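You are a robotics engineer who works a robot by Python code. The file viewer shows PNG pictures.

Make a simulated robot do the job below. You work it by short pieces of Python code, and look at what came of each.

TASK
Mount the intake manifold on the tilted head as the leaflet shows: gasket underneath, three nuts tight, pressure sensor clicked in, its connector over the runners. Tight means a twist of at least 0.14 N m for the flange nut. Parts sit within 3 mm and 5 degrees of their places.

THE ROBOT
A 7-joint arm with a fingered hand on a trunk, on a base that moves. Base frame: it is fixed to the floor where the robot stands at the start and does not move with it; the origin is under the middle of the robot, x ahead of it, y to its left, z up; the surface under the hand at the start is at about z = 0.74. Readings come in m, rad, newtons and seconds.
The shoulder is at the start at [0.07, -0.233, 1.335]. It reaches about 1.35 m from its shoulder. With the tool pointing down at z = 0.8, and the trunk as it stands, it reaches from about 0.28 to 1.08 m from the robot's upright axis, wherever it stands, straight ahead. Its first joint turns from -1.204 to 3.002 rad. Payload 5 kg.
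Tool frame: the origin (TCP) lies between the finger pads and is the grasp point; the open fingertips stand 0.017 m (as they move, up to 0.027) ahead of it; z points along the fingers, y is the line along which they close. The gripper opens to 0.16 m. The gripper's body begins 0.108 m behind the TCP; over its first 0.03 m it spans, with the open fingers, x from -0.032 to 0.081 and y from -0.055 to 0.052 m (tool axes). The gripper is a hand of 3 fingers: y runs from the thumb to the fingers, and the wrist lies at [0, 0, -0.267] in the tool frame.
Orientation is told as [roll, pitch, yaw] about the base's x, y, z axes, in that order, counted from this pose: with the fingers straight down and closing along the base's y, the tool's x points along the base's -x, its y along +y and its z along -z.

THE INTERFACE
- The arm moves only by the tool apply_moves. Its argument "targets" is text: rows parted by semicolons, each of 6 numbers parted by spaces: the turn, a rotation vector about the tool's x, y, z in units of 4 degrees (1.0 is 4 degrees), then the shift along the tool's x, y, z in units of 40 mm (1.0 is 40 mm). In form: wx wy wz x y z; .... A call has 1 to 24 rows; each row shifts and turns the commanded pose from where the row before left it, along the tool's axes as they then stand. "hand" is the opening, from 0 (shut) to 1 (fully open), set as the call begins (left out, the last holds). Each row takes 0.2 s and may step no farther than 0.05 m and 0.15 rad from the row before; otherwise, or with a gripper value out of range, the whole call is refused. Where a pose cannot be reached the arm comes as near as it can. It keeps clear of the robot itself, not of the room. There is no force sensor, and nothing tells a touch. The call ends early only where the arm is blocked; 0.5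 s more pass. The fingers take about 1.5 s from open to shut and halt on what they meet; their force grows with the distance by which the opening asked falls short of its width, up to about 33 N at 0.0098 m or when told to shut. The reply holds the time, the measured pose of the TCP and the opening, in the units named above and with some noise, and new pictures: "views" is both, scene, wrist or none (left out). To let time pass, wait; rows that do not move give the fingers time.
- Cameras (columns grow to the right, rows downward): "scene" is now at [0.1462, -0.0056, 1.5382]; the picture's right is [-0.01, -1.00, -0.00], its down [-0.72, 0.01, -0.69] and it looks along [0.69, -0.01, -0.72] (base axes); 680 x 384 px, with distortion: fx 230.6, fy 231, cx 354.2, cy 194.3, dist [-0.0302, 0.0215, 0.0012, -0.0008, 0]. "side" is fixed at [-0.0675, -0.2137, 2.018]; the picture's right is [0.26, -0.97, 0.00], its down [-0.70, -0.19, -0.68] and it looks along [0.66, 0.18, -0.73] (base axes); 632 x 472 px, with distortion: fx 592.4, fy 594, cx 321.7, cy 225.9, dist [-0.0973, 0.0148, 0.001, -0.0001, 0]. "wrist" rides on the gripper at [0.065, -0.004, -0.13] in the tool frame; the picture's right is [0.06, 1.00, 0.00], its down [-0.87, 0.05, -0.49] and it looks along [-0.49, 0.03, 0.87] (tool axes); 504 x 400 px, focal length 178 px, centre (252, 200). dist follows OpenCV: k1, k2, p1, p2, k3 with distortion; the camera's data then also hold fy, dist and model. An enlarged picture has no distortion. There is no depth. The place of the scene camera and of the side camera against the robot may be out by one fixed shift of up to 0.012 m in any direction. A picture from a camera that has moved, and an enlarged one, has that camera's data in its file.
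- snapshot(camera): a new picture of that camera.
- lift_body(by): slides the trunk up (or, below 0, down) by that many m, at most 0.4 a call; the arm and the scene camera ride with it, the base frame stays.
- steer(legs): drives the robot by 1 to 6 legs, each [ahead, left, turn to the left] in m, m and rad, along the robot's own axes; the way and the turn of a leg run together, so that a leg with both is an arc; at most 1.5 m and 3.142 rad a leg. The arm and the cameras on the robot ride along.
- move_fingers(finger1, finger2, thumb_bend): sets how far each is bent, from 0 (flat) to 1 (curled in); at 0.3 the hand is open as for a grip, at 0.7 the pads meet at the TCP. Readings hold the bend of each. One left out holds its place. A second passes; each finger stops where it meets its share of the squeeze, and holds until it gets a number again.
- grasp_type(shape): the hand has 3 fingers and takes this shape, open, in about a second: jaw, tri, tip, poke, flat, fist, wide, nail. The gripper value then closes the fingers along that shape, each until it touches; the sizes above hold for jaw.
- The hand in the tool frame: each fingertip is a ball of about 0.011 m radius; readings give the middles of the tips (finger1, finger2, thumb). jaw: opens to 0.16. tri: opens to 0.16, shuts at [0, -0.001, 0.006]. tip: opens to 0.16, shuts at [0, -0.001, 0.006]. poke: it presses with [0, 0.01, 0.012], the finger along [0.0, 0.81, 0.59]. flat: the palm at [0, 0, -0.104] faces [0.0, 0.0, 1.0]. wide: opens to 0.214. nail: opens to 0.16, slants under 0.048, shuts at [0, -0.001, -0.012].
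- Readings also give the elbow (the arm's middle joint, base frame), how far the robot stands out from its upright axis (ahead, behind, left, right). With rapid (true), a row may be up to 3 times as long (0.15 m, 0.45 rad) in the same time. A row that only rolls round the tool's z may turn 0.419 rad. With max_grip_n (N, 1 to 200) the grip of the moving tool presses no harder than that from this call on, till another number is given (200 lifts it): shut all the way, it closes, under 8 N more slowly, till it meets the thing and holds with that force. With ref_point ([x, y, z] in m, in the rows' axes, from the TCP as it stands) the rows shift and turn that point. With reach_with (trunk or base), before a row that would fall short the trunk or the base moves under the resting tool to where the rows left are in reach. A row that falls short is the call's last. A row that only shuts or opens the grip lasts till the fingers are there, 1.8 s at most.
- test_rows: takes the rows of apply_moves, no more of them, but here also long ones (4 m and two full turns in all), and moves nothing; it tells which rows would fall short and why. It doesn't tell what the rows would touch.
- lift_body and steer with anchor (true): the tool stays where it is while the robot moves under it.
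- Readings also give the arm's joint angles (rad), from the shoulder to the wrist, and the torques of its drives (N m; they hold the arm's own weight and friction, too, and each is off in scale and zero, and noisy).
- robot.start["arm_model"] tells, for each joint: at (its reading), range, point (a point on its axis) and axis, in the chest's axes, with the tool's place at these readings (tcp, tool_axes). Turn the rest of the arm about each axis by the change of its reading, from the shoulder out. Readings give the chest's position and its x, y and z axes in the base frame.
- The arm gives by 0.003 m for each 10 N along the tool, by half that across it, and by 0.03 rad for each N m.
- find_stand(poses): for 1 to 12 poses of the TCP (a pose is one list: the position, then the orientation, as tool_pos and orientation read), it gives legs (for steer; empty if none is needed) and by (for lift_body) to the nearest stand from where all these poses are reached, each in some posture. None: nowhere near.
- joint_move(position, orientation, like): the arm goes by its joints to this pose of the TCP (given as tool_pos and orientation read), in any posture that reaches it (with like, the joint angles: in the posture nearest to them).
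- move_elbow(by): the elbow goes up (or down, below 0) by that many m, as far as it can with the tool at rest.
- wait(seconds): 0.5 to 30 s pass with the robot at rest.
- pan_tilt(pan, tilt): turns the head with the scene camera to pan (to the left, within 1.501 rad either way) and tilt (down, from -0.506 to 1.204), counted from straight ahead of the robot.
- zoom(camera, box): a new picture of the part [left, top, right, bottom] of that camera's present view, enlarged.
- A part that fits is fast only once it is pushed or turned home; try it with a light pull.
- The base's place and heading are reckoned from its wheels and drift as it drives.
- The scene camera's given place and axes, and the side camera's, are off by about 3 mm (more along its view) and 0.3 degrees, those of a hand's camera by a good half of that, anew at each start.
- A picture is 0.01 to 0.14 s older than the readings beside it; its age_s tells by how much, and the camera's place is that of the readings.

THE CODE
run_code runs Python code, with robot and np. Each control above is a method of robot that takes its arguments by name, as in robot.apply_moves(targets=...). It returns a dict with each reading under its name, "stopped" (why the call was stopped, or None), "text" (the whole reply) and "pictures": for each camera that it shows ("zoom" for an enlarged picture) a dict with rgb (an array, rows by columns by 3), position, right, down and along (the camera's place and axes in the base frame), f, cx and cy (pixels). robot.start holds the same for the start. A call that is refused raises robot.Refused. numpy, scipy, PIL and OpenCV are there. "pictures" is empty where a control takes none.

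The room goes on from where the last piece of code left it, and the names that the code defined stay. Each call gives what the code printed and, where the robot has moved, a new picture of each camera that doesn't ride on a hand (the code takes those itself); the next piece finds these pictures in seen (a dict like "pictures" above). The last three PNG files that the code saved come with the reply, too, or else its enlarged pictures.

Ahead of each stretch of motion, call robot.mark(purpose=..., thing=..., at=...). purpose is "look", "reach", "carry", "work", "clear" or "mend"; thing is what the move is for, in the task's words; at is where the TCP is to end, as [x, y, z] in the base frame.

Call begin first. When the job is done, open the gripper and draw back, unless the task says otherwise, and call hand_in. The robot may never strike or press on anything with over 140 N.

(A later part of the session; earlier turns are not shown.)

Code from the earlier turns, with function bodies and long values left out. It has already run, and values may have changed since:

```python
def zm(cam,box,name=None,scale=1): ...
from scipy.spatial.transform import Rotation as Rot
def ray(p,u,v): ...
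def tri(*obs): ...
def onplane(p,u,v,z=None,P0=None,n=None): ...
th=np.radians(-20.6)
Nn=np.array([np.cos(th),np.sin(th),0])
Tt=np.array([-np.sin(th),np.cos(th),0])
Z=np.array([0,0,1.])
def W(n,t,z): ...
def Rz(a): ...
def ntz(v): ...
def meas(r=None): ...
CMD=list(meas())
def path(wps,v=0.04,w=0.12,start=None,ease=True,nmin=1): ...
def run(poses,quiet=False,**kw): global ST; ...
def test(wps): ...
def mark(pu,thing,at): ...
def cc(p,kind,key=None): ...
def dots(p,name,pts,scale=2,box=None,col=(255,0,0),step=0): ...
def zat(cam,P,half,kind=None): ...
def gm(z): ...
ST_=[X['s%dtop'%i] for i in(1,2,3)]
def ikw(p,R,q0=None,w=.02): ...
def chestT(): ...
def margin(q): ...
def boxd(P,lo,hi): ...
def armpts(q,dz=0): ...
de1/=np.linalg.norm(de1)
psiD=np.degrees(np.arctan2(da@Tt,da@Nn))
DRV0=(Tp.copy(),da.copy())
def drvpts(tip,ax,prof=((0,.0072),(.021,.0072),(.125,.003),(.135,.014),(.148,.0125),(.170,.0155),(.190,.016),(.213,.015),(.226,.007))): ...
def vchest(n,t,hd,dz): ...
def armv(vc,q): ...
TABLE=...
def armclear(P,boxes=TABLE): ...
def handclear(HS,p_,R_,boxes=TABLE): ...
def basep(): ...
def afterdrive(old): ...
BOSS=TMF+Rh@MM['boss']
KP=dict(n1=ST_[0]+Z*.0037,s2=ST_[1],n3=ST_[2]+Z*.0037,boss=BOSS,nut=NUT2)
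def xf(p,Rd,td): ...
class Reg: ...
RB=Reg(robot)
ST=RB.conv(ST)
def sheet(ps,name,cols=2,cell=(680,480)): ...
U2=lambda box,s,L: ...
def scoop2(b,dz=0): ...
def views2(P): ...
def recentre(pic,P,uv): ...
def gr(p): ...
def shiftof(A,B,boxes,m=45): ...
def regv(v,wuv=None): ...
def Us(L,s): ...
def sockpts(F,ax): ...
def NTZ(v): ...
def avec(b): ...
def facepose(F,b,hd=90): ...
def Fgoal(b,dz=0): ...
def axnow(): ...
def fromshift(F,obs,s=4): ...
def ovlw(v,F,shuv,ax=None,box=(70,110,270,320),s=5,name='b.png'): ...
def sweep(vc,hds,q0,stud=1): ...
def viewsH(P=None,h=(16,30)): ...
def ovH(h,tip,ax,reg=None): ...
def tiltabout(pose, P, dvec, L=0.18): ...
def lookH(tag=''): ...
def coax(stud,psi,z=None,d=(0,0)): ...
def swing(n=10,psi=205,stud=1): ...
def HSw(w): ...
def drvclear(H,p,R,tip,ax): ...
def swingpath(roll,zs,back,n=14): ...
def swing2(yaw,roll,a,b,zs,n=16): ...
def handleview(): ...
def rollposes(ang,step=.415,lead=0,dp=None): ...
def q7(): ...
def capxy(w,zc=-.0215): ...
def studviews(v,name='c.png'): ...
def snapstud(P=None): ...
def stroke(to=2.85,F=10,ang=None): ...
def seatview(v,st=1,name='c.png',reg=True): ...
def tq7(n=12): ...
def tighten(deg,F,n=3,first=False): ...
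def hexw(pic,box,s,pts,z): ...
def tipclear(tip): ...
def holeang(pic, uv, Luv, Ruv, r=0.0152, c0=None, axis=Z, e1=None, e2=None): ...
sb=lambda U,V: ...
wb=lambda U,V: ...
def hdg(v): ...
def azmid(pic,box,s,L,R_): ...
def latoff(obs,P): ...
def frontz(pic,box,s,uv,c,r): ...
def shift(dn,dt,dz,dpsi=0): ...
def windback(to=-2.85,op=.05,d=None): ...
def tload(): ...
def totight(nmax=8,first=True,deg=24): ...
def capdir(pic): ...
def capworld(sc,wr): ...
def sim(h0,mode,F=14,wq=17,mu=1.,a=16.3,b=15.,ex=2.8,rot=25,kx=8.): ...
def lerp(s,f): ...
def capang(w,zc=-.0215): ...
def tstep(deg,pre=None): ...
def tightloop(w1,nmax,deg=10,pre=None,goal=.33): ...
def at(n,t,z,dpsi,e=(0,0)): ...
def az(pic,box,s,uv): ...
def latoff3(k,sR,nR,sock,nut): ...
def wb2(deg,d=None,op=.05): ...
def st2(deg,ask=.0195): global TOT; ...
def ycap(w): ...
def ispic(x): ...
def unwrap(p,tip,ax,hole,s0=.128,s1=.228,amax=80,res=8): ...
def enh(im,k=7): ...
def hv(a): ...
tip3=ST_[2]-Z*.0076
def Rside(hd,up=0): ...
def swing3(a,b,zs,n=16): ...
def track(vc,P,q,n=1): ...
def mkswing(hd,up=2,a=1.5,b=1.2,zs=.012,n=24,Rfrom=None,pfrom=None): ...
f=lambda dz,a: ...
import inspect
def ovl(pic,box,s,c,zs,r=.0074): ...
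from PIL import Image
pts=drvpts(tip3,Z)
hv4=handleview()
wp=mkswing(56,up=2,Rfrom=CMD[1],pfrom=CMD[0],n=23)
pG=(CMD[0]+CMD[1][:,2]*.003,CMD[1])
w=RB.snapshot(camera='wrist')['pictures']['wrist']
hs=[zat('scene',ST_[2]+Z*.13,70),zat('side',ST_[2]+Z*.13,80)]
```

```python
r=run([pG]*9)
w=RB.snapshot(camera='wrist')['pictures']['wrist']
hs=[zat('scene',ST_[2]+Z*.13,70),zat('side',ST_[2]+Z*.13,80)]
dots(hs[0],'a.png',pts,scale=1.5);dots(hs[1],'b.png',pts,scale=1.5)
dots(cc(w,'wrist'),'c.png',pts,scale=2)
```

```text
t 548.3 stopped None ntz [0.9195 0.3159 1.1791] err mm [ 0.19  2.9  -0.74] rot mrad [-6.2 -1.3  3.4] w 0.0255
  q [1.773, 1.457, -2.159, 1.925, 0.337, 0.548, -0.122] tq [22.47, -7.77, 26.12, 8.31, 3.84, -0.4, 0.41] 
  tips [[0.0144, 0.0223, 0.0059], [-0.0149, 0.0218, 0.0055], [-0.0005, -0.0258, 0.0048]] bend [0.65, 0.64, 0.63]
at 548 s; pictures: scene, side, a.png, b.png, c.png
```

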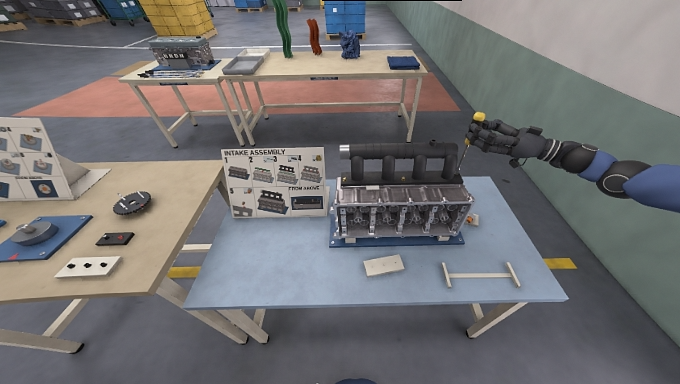

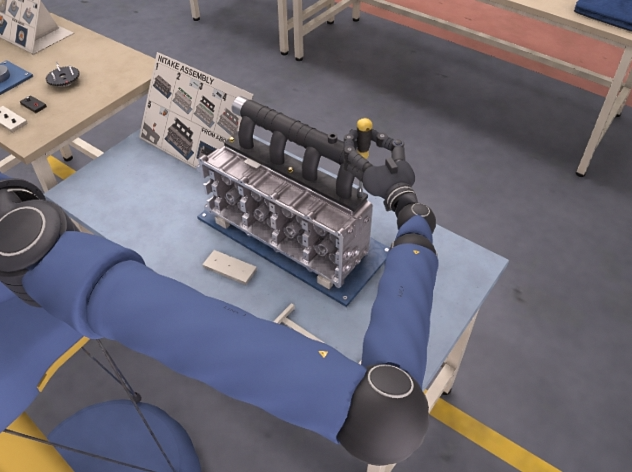

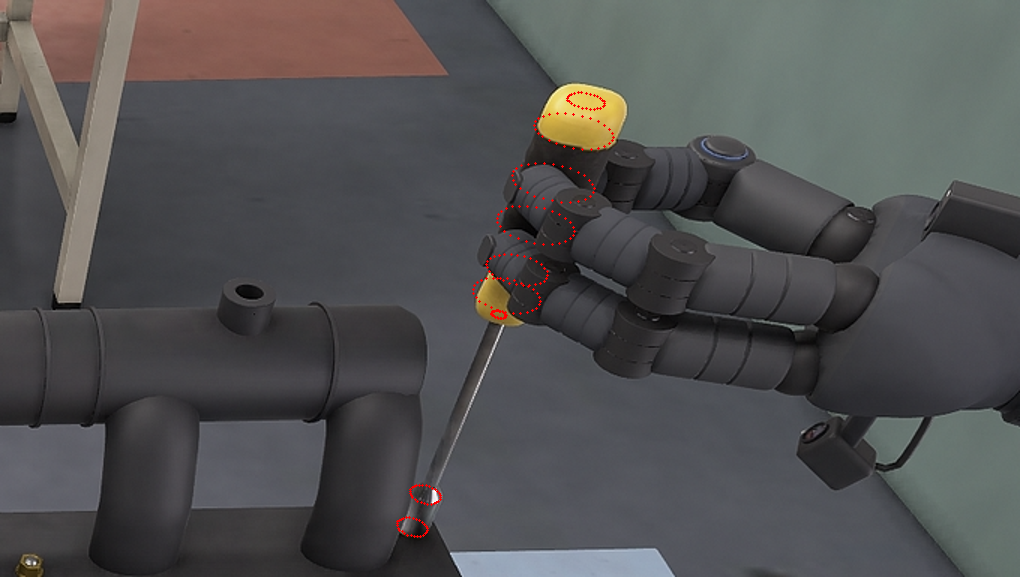

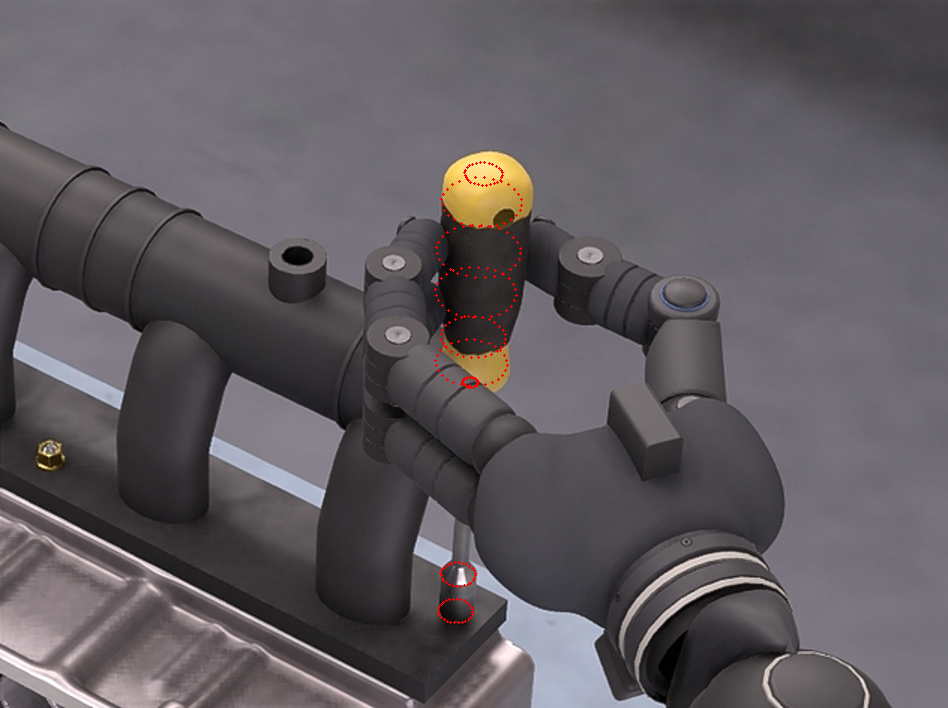

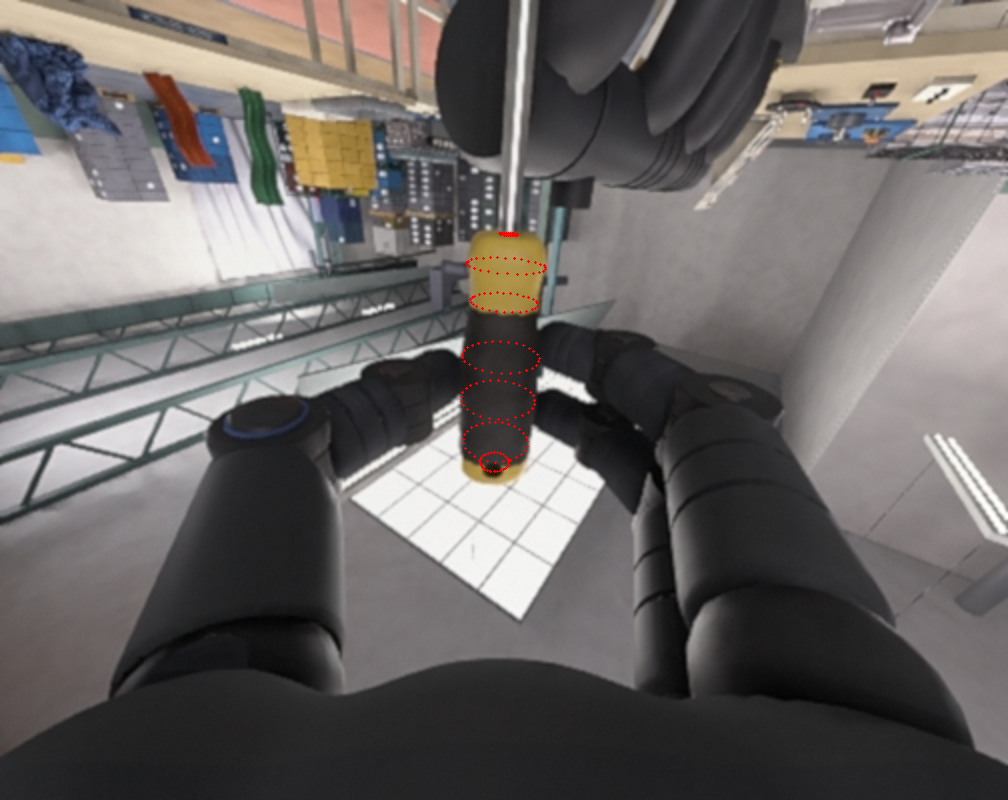

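```python
pm,Rm=meas()
tipT=Rm.T@(tip3-pm);axT=Rm.T@Z;print(tipT,axT,tipT+axT*.18)
wG=w
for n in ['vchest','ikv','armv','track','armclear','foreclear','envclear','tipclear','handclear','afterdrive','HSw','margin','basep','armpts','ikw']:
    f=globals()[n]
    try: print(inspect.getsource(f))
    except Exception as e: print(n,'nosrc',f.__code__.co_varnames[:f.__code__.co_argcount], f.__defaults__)
print(DRV0, ntz(BOSS), psiD, de1)
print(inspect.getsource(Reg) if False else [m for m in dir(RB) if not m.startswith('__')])
print(KP)
```

```text
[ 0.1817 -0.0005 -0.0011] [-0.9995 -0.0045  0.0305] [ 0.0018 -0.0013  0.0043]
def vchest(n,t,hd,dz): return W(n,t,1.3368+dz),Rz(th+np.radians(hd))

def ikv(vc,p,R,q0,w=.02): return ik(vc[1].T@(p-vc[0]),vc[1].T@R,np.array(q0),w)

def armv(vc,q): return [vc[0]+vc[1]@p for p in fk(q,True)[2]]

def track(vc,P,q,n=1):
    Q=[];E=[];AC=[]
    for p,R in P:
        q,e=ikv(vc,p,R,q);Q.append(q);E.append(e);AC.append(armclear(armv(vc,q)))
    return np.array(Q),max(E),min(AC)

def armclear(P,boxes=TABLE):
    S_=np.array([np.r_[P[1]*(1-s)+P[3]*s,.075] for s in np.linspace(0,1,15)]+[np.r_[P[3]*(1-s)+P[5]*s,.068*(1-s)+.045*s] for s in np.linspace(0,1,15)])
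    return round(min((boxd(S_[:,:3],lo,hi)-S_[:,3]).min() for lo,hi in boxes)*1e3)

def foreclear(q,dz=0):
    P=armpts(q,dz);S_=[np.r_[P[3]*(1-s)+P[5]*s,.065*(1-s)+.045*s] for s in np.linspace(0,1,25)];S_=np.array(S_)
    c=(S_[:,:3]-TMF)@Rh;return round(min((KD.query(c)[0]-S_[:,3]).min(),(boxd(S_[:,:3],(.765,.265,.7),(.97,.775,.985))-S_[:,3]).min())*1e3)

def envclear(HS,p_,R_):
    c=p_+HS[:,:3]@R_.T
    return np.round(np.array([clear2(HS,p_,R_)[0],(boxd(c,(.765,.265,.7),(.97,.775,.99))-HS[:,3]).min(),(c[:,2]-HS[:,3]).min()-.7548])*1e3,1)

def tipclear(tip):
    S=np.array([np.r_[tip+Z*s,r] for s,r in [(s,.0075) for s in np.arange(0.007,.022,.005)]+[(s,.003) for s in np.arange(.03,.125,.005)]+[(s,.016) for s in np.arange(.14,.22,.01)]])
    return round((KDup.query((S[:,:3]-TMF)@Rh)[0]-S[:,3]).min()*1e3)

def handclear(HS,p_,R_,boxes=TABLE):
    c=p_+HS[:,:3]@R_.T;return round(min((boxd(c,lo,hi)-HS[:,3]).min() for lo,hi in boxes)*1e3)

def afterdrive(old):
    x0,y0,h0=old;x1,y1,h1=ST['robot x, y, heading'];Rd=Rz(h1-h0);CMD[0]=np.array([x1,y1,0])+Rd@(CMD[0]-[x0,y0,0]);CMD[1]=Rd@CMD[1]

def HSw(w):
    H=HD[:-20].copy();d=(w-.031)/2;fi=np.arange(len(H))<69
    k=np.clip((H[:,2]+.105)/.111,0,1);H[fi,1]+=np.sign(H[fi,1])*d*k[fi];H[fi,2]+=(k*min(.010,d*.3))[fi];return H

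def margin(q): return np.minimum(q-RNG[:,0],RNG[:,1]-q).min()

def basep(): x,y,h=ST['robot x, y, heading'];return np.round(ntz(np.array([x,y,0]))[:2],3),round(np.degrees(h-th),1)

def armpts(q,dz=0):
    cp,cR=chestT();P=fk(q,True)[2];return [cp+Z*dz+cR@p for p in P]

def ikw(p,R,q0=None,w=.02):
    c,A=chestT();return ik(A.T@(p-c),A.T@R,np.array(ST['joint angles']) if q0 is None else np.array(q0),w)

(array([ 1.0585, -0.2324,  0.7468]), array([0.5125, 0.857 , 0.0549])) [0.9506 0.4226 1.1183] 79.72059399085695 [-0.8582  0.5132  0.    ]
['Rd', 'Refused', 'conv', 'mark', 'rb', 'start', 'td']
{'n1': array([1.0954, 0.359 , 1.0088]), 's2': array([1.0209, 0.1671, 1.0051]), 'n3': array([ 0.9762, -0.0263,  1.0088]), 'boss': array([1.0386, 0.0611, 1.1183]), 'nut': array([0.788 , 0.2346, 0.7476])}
at 548 s; pictures: none, as the robot has not moved
```

```python
print(TABLE); print(basep(), ntz(chestT()[0]), np.degrees(np.arctan2(chestT()[1][1,0],chestT()[1][0,0])-th))
tipD,axD=DRV0;print(ntz(tipD),hdg(axD),np.degrees(np.arcsin(axD[2])))
# lay-down pose: tool z as near to down as possible, driver axis = axD
def layR(ax,lean=0):
    zt=-Z-( -Z@ax)*ax;zt/=np.linalg.norm(zt);zt=Rot.from_rotvec(ax*np.radians(lean)).apply(zt)
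    B=np.c_[ax,np.cross(zt,ax),zt]
    zl=np.array([0,0,1.])-axT*axT[2];zl/=np.linalg.norm(zl);A=np.c_[axT,np.cross(zl,axT),zl]
    return B@A.T
RL=layR(axD);pL=tipD-RL@tipT;print(ntz(pL),np.round(RL[:,2]@np.c_[Nn,Tt,Z],3),hdg(RL[:,0]))
q0=np.array(ST['joint angles'])
for bt in (.45,.48,.52):
  for bn in (.155,.22):
    vc=vchest(bn+(ntz(chestT()[0])[0]-.155),bt+(ntz(chestT()[0])[1]-.705),-.4,0)
    p0=CMD[0]+Z*.03+Tt*(bt-.705-.02)+Nn*(bn-.155)
    P=path([(W(1.07,.2,1.0),Rot.from_rotvec(.75*Rot.from_matrix(RL@CMD[1].T).as_rotvec()).as_matrix()@CMD[1]),(pL+Z*.08-Tt*.03,RL),(pL,RL)],.03,.1,start=(p0,CMD[1]))
    Q,e,ac=track(vc,P,q0)
    print(bt,bn,len(P),round(e,4),ac,Q[-1].round(2),round(min(margin(q) for q in Q),2),np.abs(np.diff(Q,axis=0)).max().round(2),[ntz(x).round(2) for x in armv(vc,Q[-1])[3:6:2]])
```

```text
[((0.57, -0.03, 0.67), (1.19, 1.27, 0.74)), ((1.11, -0.005, 0), (1.16, 0.045, 0.7)), ((0.595, -0.005, 0), (0.645, 0.045, 0.7)), ((1.11, 0, 0.19), (1.16, 1.25, 0.25)), ((0.6, -0.005, 0.17), (1.16, 0.045, 0.25)), ((0.79, 0.265, 0.74), (1.02, 0.78, 0.99)), ((0.893, 0.335, 1.0), (0.98, 0.735, 1.108))]
(array([0.154, 0.706]), np.float64(-0.7)) [0.1572 0.6957 1.3387] -0.41734704168431985
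[1.0725 0.1549 0.7468] 79.72059399085695 3.146491908916652
[1.1036 0.3333 0.7612] [ 0.015  0.084 -0.996] -100.01889412832601
0.45 0.155 23 0.0 29 [ 1.67  0.17 -2.46  1.12 -0.69  0.46 -0.28] 0.11 0.11 [array([0.78, 0.13, 1.37]), array([1.1 , 0.31, 1.03])]
0.45 0.22 23 0.0 40 [ 1.69  0.27 -2.38  1.34 -0.75  0.31 -0.25] 0.19 0.12 [array([0.83, 0.08, 1.38]), array([1.1 , 0.31, 1.03])]
0.48 0.155 23 0.0 27 [ 1.67  0.21 -2.46  1.13 -0.69  0.46 -0.31] 0.1 0.11 [array([0.77, 0.14, 1.37]), array([1.1 , 0.31, 1.03])]
0.48 0.22 23 0.0 40 [ 1.7   0.31 -2.38  1.35 -0.75  0.3  -0.28] 0.19 0.13 [array([0.83, 0.09, 1.38]), array([1.1 , 0.31, 1.03])]
0.52 0.155 23 0.0 23 [ 1.68  0.25 -2.47  1.14 -0.69  0.46 -0.35] 0.09 0.12 [array([0.77, 0.16, 1.37]), array([1.1 , 0.31, 1.03])]
0.52 0.22 23 0.0 39 [ 1.7   0.36 -2.39  1.35 -0.75  0.3  -0.33] 0.18 0.13 [array([0.82, 0.1 , 1.38]), array([1.1 , 0.31, 1.03])]
at 548 s; pictures: none, as the robot has not moved
```

```python
print({k_:v for k_,v in ST.items() if 'stand' in k_ or 'out' in k_})
mark('carry','nut driver',pL)
P=[shift(0,0,z) for z in (1.5,4,7,11,16)]+[shift(0,-3,21),shift(0,-9,25),shift(0,-17,27),shift(0,-22,28)]
r=run(P)
w=RB.snapshot(camera='wrist')['pictures']['wrist']
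pm,Rm=meas();ptsH=drvpts(pm+Rm@tipT,Rm@axT)
hs=[zat('scene',ST_[2]+Z*.13,70),zat('side',ST_[2]+Z*.13,80)]
dots(hs[0],'a.png',ptsH,scale=1.5);dots(hs[1],'b.png',ptsH,scale=1.5)
dots(cc(w,'wrist'),'c.png',ptsH,scale=2)
```

```text
{"joints allow a turn about the tool's z of": [3.142, -2.793], 'stands out': [0.81, 0.28, 0.28, 0.879]}
t 550.7 stopped None ntz [0.9203 0.2927 1.2061] err mm [ 1.06  1.77 -1.74] rot mrad [-5.7 -0.7  5.4] w 0.0255
  q [1.798, 1.489, -2.112, 1.908, 0.279, 0.59, -0.094] tq [22.93, -9.07, 26.38, 6.56, 4.3, -0.21, 0.38] 
  tips [[0.0144, 0.0223, 0.0059], [-0.0149, 0.0218, 0.0055], [-0.0005, -0.0258, 0.0048]] bend [0.65, 0.64, 0.63]
at 551 s; pictures: scene, side, a.png, b.png, c.png
```

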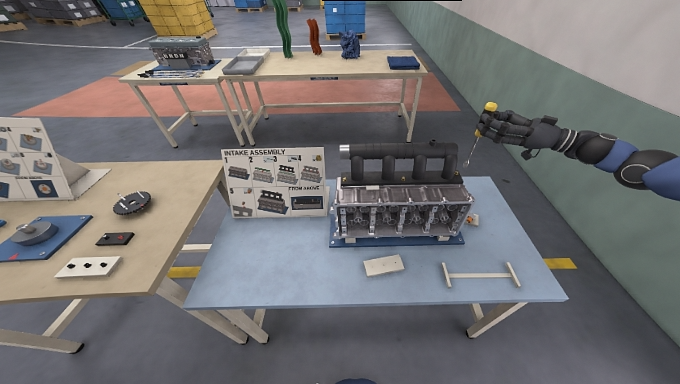

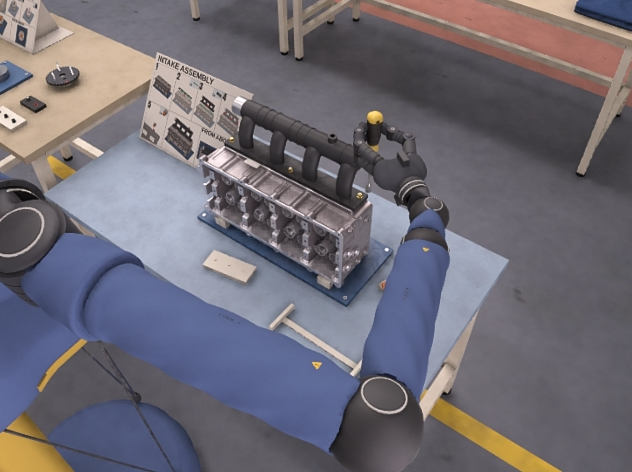

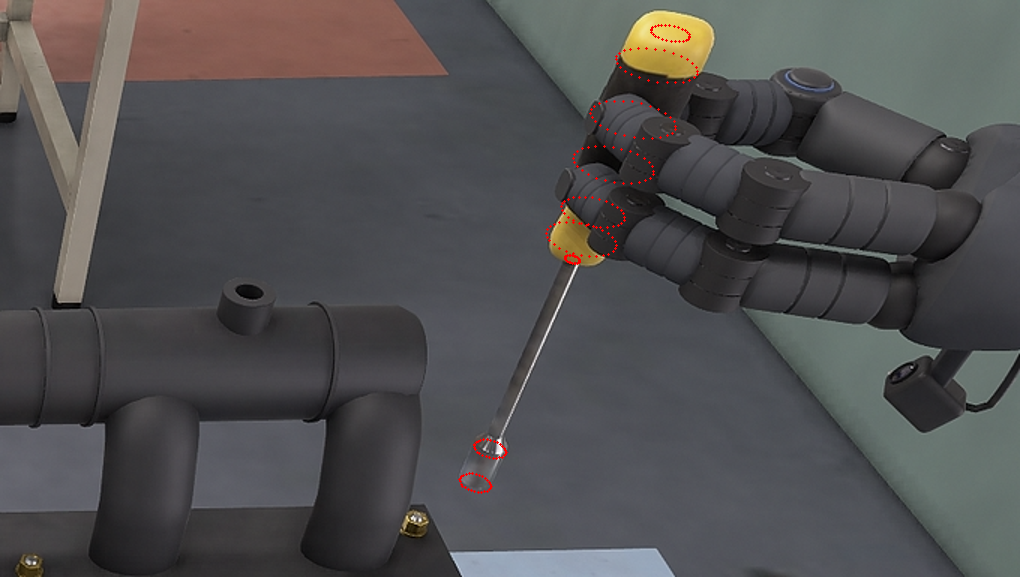

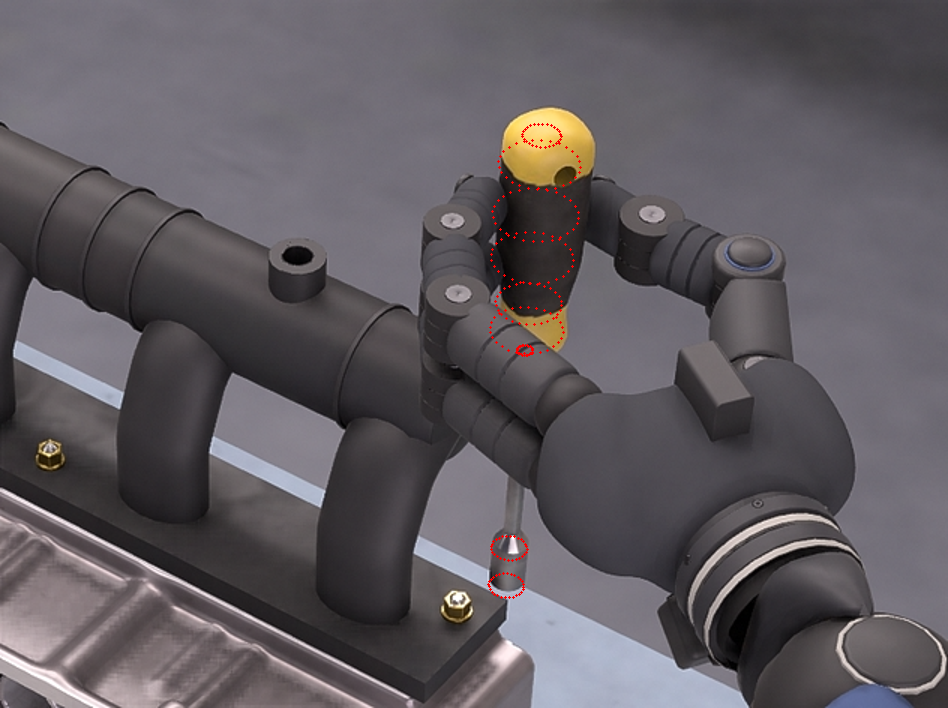

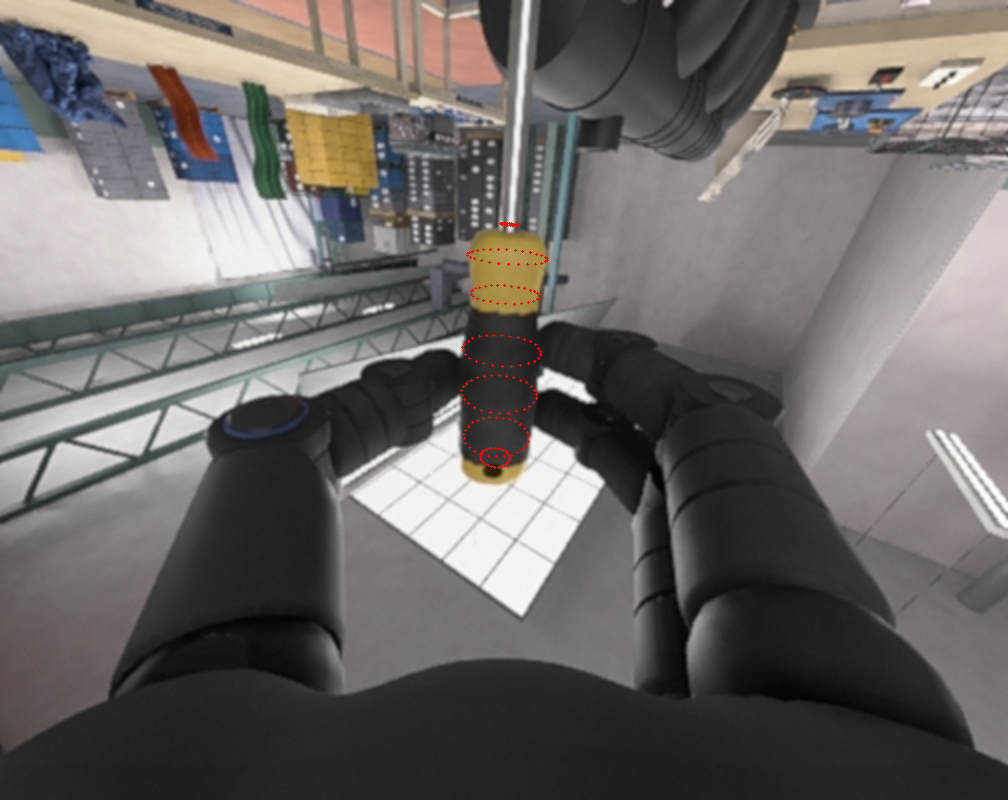

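```python
old=tuple(ST['robot x, y, heading'])
r=RB.steer(legs=[[.055,-.245,0]])
print(r['stopped']);ST.update({k_:v for k_,v in r.items() if k_ not in('pictures',)})
afterdrive(old);print(basep(),ntz(CMD[0]),ntz(meas()[0]),ST.get('opening'),[k_ for k_ in ST])
names=['s2','n3','boss']
zs=[zat('scene',KP[n],10) for n in names]
for z_,n in zip(zs,names): dots(z_,n+'.png',[KP[n]],scale=1)
sheet([Image.open(n+'.png') for n in names],'b.png',3,(660,390))
```

```text
None
(array([0.211, 0.46 ]), np.float64(0.2)) [0.9817 0.0551 1.2078] [0.9787 0.0562 1.2064] None ['stopped', 'text', 'clock', 'tool_pos', 'orientation', 'width', 'shape', 'bend', 'fingertips', 'joint angles', 'joint torques', 'elbow', "joints allow a turn about the tool's z of", 'trunk travel left (down, up)', 'robot x, y, heading', 'stands out', 'chest position', 'chest axes', 'head pan, tilt', 'pictures']
at 553 s; pictures: scene, side, n3.png, boss.png, b.png
```

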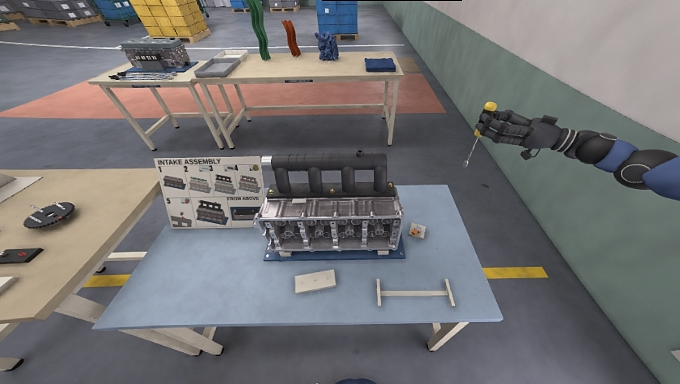

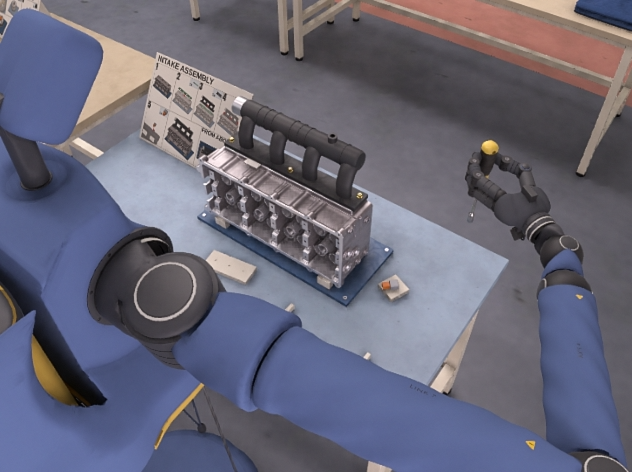

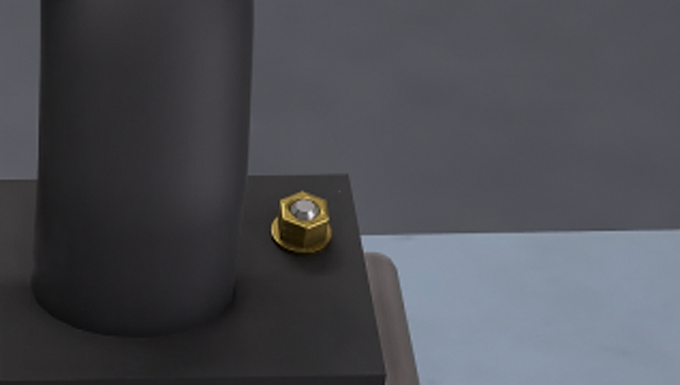

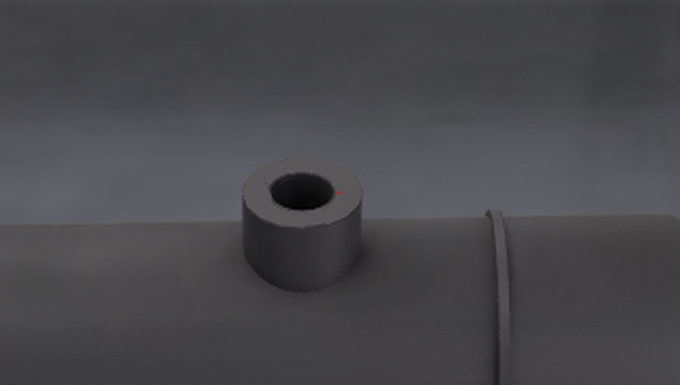

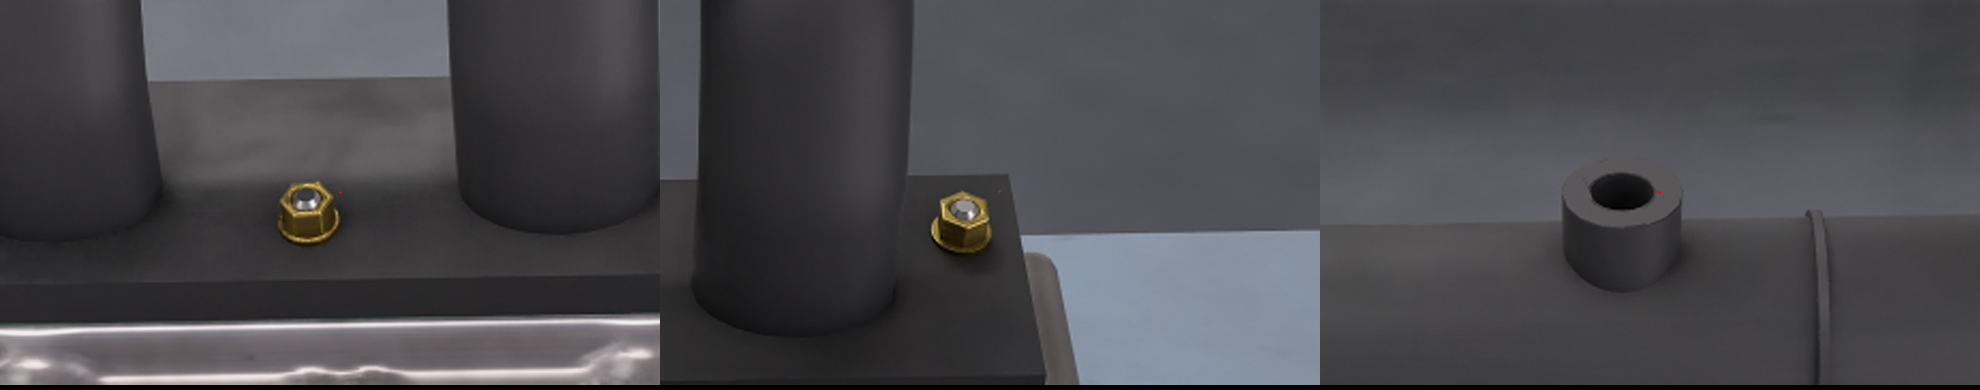

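```python
z1=zat('scene',ST_[0],10);dots(z1,'a.png',[ST_[0]],scale=1)
SENS0=W(.915,.18,.775)
sS2=zat('scene',SENS0,10);sD2=zat('side',SENS0,22)
sheet([Image.fromarray(sS2['rgb']).resize((1020,578),Image.BICUBIC),Image.fromarray(sD2['rgb']).resize((948,708),Image.BICUBIC)],'b.png',2,(1000,710))
lf=zm('scene',[150,150,270,235]);Image.fromarray(lf['rgb']).resize((lf['rgb'].shape[1]*2,lf['rgb'].shape[0]*2),Image.BICUBIC).save('c.png')
print(RB.Rd,RB.td)
```

```text
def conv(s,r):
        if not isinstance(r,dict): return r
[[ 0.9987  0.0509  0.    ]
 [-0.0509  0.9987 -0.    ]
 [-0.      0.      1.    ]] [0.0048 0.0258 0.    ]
at 553 s; pictures: a.png, b.png, c.png
```

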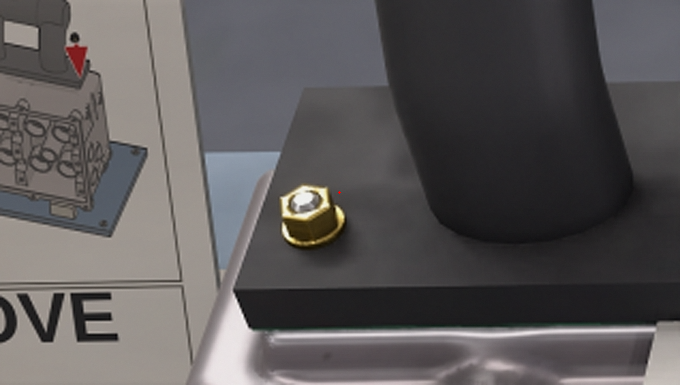

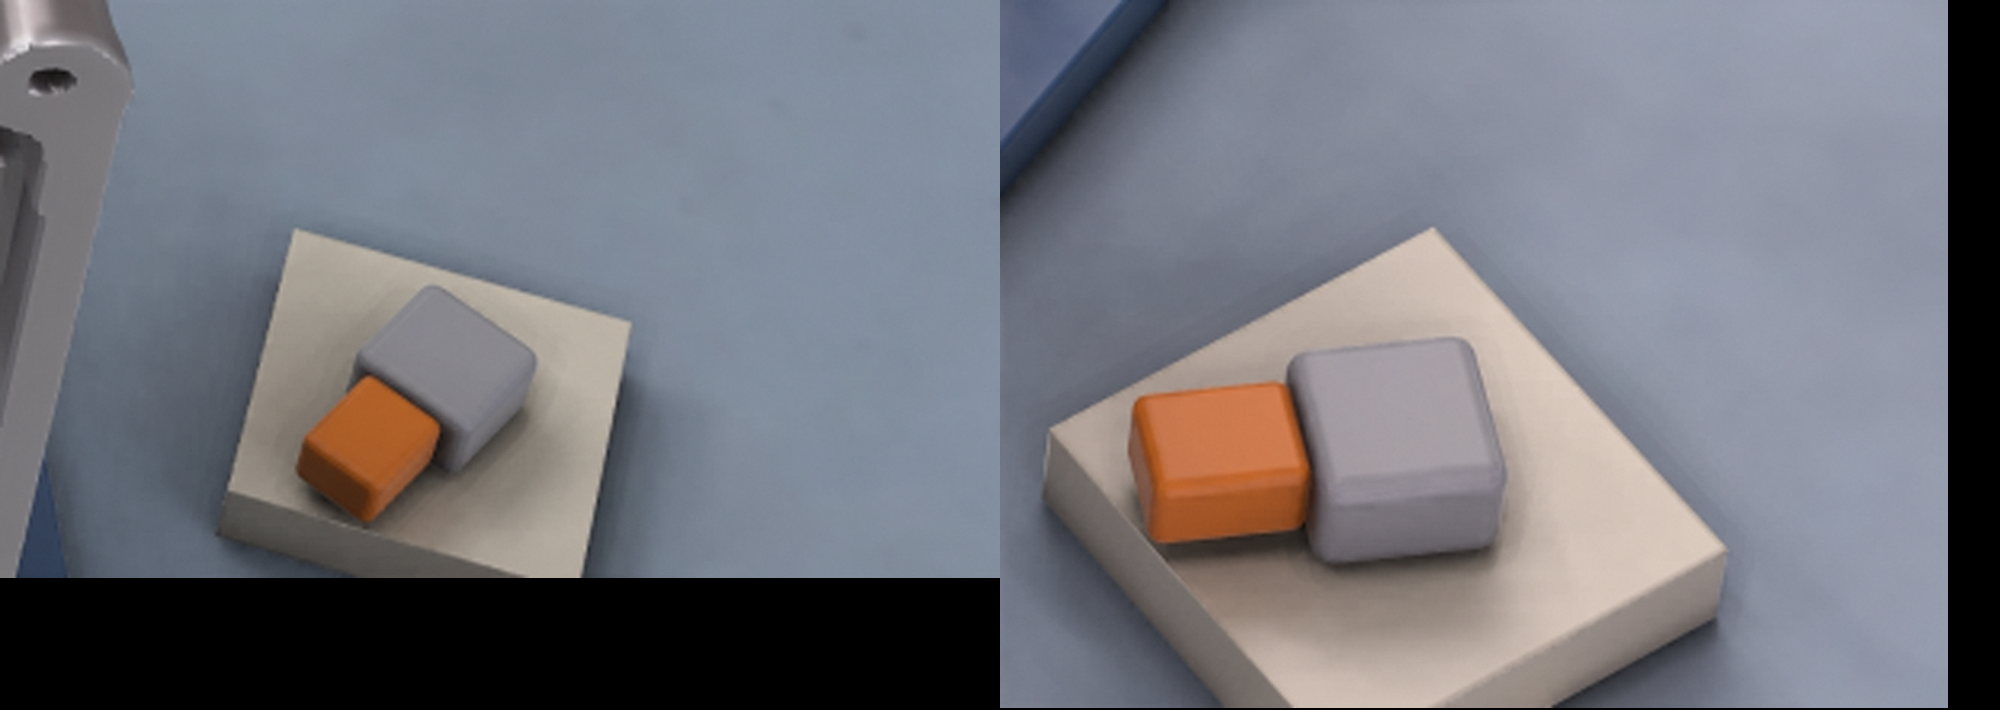

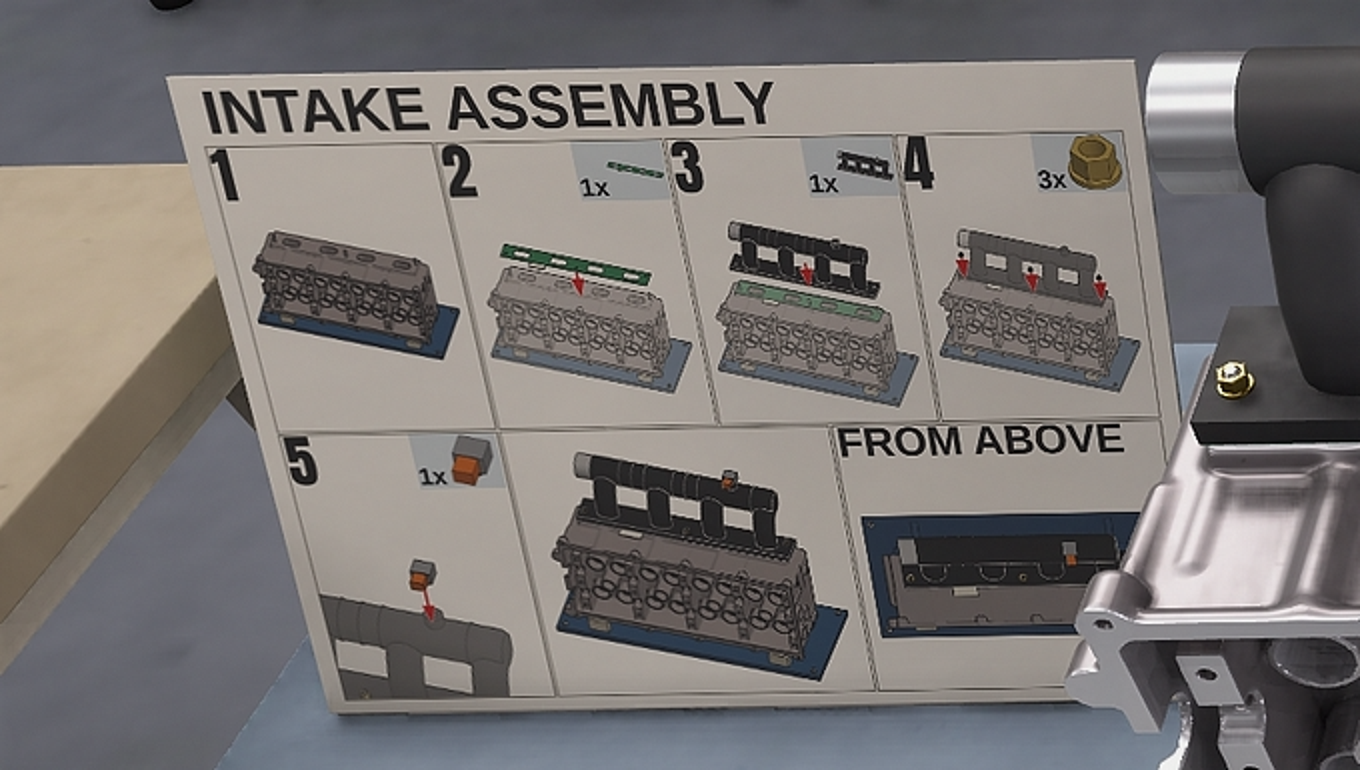

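```python
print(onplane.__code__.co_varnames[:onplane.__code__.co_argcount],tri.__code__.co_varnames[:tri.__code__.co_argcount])
def onz(p,u,v,z): o,d=ray(p,u,v);return o+d*((z-o[2])/d[2])
obs=[(z1,(304,198),ST_[0]),(zs[0],(306,196),ST_[1]),(zs[1],(304,205),ST_[2]),(zs[2],(302,191),BOSS)]
A=np.array([onz(p,*uv,K[2]) for p,uv,K in obs]);B=np.array([K for _,_,K in obs])
print([(ntz(a)-ntz(b)).round(4) for a,b in zip(A,B)])
a0,b0=A.mean(0),B.mean(0);ang=np.arctan2(np.cross(A-a0,B-b0)[:,2].sum(),((A-a0)[:,:2]*(B-b0)[:,:2]).sum());Rc=Rz(ang);tc=b0-Rc@a0;tc[2]=0
print(np.degrees(ang),[((Rc@a+tc-b)*1e3).round(1) for a,b in zip(A,B)])
```

```text
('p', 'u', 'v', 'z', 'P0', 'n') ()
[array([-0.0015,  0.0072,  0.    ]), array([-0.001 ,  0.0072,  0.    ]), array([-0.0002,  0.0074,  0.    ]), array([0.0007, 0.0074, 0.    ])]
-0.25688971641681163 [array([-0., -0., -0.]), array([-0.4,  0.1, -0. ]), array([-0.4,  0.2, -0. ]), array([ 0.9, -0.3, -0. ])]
at 553 s; pictures: none, as the robot has not moved
```

```python
Rold,told=RB.Rd.copy(),RB.td.copy()
RB.Rd,RB.td=Rc,tc;ST.update(RB.conv({k_:v for k_,v in ST.items() if k_!='pictures'}))
RB.Rd,RB.td=Rc@Rold,Rc@told+tc
CMD[0]=Rc@CMD[0]+tc;CMD[1]=Rc@CMD[1]
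sS2=xf(sS2,Rc,tc);zB=xf(zs[2],Rc,tc)
print(basep(),ntz(CMD[0]),ntz(meas()[0]))
def tri2(*obs):
    A=np.zeros((3,3));b=np.zeros(3)
    for p,uv in obs:
        o,d=ray(p,*uv);d=d/np.linalg.norm(d);M=np.eye(3)-np.outer(d,d);A+=M;b+=M@o
    X=np.linalg.solve(A,b);return X,[round(np.linalg.norm(np.cross(X-ray(p,*uv)[0],ray(p,*uv)[1]/np.linalg.norm(ray(p,*uv)[1])))*1e3,2) for p,uv in obs]
u15=lambda U,V:((U+.5)/1.5-.5,(V+.5)/1.5-.5)
for nm,a,b in [('holder far',(295,229),(433,227)),('holder right',(631,322),(726,550)),('holder left',(229,490),(49,429)),('grey top c',(447,360),(394,407)),('orange top c',(371,429),(221,436))]:
    X,e=tri2((sS2,u15(*a)),(sD2,u15(*b)));print(nm,ntz(X),e)
```

```text
(array([0.211, 0.456]), np.float64(-0.1)) [0.9802 0.0475 1.2078] [0.9772 0.0486 1.2064]
holder far [0.9434 0.2011 0.7549] [np.float64(0.43), np.float64(0.43)]
holder right [0.9215 0.1454 0.7547] [np.float64(0.27), np.float64(0.27)]
holder left [0.8876 0.223  0.755 ] [np.float64(0.39), np.float64(0.39)]
grey top c [0.904  0.1848 0.7705] [np.float64(1.14), np.float64(1.14)]
orange top c [0.8899 0.2004 0.7688] [np.float64(0.18), np.float64(0.18)]
at 553 s; pictures: none, as the robot has not moved
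```

```python
rv=Rot.from_matrix(RL@CMD[1].T).as_rotvec();p0,R0=CMD[0].copy(),CMD[1].copy()
pH=pL+Z*.035
from scipy.interpolate import CubicSpline
ctrl=np.array([p0,W(1.06,.10,1.12),W(1.11,.25,.92),pH])
def bez(c,s): 
    c=np.array(c)
    while len(c)>1: c=c[:-1]*(1-s)+c[1:]*s
    return c[0]
ss=np.linspace(0,1,25)[1:];sm=lambda s:.6*s+.4*(s*s*(3-2*s))
P=[(bez([p0,W(1.08,.07,1.12),W(1.115,.32,.98),pH],sm(s)),Rot.from_rotvec(rv*min(1,sm(s)/.85)).as_matrix()@R0) for s in ss]
q=np.array(ST['joint angles']);Q=[]
for p,R in P:
    q,e=ikw(p,R,q);Q.append(q)
    dp=np.array(drvpts(p+R@tipT,R@axT))
    print(ntz(p).round(3),round(e,4),armclear(armpts(q)),handclear(HSw(.028),p,R),round(min(boxd(dp,lo,hi).min() for lo,hi in TABLE)*1e3),q.round(2))
print(max(np.linalg.norm(a[0]-b[0]) for a,b in zip(P[:-1],P[1:])),max(np.linalg.norm(Rot.from_matrix(a[1].T@b[1]).as_rotvec()) for a,b in zip(P[:-1],P[1:])))
test(P[3::4])
```

```text
[0.988 0.05  1.201] 0.0 441 267 214 [ 1.8   1.46 -2.11  1.87  0.24  0.6  -0.1 ]
[0.997 0.054 1.192] 0.0 444 258 219 [ 1.82  1.44 -2.11  1.86  0.17  0.6  -0.13]
[1.006 0.059 1.182] 0.0 442 248 222 [ 1.84  1.41 -2.12  1.84  0.09  0.6  -0.16]
[1.016 0.067 1.171] 0.0 438 236 223 [ 1.87  1.38 -2.13  1.83  0.02  0.59 -0.2 ]
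[1.026 0.076 1.159] 0.0 431 221 220 [ 1.89  1.35 -2.14  1.81 -0.06  0.58 -0.23]
[1.035 0.088 1.145] 0.0 420 204 206 [ 1.91  1.3  -2.15  1.8  -0.13  0.56 -0.25]
[1.045 0.102 1.13 ] 0.0 407 185 191 [ 1.93  1.25 -2.17  1.79 -0.2   0.54 -0.28]
[1.054 0.118 1.114] 0.0 390 164 174 [ 1.95  1.2  -2.19  1.77 -0.26  0.51 -0.29]
[1.062 0.135 1.096] 0.0 369 142 153 [ 1.96  1.13 -2.2   1.76 -0.32  0.48 -0.3 ]
[1.07  0.154 1.078] 0.0 347 120 132 [ 1.97  1.07 -2.22  1.74 -0.37  0.45 -0.31]
[1.077 0.174 1.058] 0.0 316 97 110 [ 1.97  0.99 -2.24  1.73 -0.42  0.42 -0.31]
[1.084 0.194 1.038] 0.0 284 73 89 [ 1.97  0.91 -2.26  1.71 -0.47  0.4  -0.3 ]
[1.089 0.214 1.017] 0.0 251 51 73 [ 1.97  0.83 -2.27  1.68 -0.52  0.38 -0.29]
[1.094 0.233 0.995] 0.0 217 30 65 [ 1.96  0.75 -2.29  1.65 -0.56  0.37 -0.28]
[1.098 0.252 0.973] 0.0 185 21 65 [ 1.95  0.67 -2.31  1.62 -0.61  0.36 -0.27]
[1.101 0.269 0.951] 0.0 155 7 65 [ 1.93  0.58 -2.32  1.58 -0.65  0.36 -0.26]
[1.103 0.284 0.929] 0.0 128 5 65 [ 1.91  0.5  -2.34  1.54 -0.69  0.36 -0.25]
[1.104 0.297 0.907] 0.0 107 8 64 [ 1.89  0.42 -2.36  1.49 -0.74  0.37 -0.25]
[1.105 0.308 0.886] 0.0 91 11 64 [ 1.87  0.35 -2.38  1.44 -0.78  0.39 -0.25]
[1.106 0.317 0.865] 0.0 78 12 65 [ 1.84  0.31 -2.39  1.41 -0.79  0.39 -0.25]
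[1.106 0.324 0.846] 0.0 67 12 65 [ 1.82  0.3  -2.4   1.39 -0.78  0.38 -0.24]
[1.105 0.329 0.828] 0.0 58 12 64 [ 1.79  0.29 -2.4   1.37 -0.77  0.36 -0.24]
[1.104 0.332 0.811] 0.0 52 11 49 [ 1.77  0.28 -2.4   1.36 -0.76  0.35 -0.24]
[1.104 0.333 0.796] 0.0 48 10 35 [ 1.75  0.27 -2.4   1.35 -0.75  0.35 -0.24]
0.029520605286026524 0.0918695127707947
16 every row is in reach
fingertips at the last pose, as now bent (base frame): [[1.122, -0.04, 0.786], [1.136, -0.013, 0.789], [1.172, -0.049, 0.789]]
at 553 s; pictures: scene, side
```

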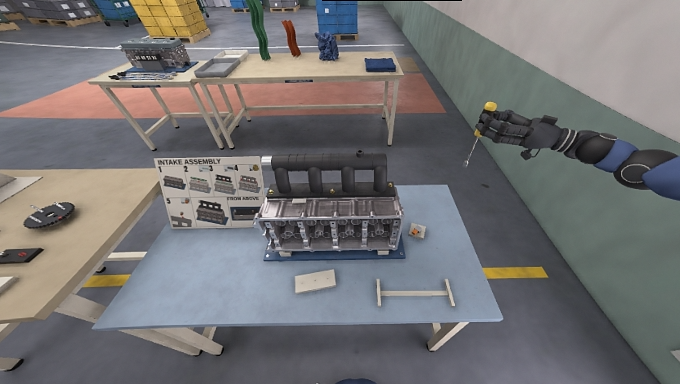

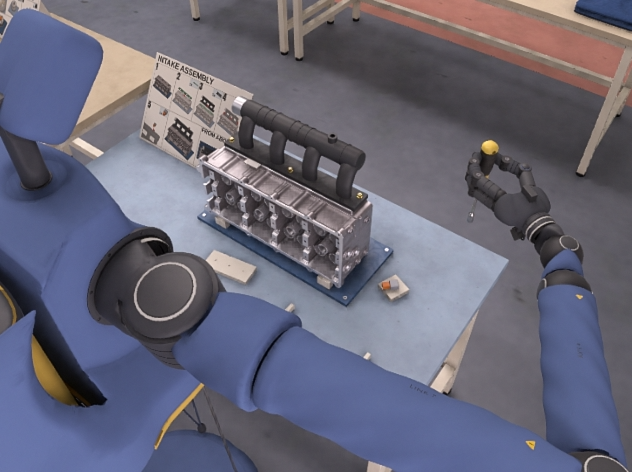

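```python
pL2=pL+Nn*.007-Tt*.004;pH=pL2+Z*.035+Nn*.003
P=[(bez([p0,W(1.11,.06,1.12),W(1.15,.30,.97),pH],sm(s)),Rot.from_rotvec(rv*min(1,sm(s)/.85)).as_matrix()@R0) for s in ss]
q=np.array(ST['joint angles']);out=[]
for p,R in P:
    q,e=ikw(p,R,q);out.append((round(e,4),armclear(armpts(q)),handclear(HSw(.028),p,R)))
print(out[12:])
assert min(o[2] for o in out)>=15 and max(o[0] for o in out)<1e-3
mark('carry','nut driver',pL2)
r=run(P)
w=RB.snapshot(camera='wrist')['pictures']['wrist']
pm,Rm=meas();ptsH=drvpts(pm+Rm@tipT,Rm@axT);pts0=drvpts(*DRV0)
hs=[zat('scene',pm-Tt*.08,70),zat('side',pm-Tt*.08,80)]
dots(hs[0],'a.png',ptsH,scale=1.5);dots(hs[1],'b.png',ptsH,scale=1.5)
dots(cc(w,'wrist'),'c.png',ptsH,scale=2)
```

```text
[(np.float64(0.0), 265, 70), (np.float64(0.0), 233, 56), (np.float64(0.0), 202, 43), (np.float64(0.0), 174, 33), (np.float64(0.0), 149, 30), (np.float64(0.0), 128, 30), (np.float64(0.0), 108, 31), (np.float64(0.0), 93, 30), (np.float64(0.0), 80, 28), (np.float64(0.0), 69, 26), (np.float64(0.0), 61, 23), (np.float64(0.0), 54, 20)]
t 558.4 stopped None ntz [1.1093 0.3299 0.7933] err mm [-4.28  0.58 -2.86] rot mrad [-1706.1   722.8   473.1] w 0.0255
  q [1.649, 0.361, -2.162, 1.326, -0.955, 0.227, -0.38] tq [60.41, -1.18, 21.21, 0.85, 0.68, -0.54, 0.33] 
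  tips [[0.0144, 0.0223, 0.0059], [-0.0149, 0.0218, 0.0055], [-0.0005, -0.0258, 0.0048]] bend [0.65, 0.64, 0.63]
at 558 s; pictures: scene, side, a.png, b.png, c.png
```

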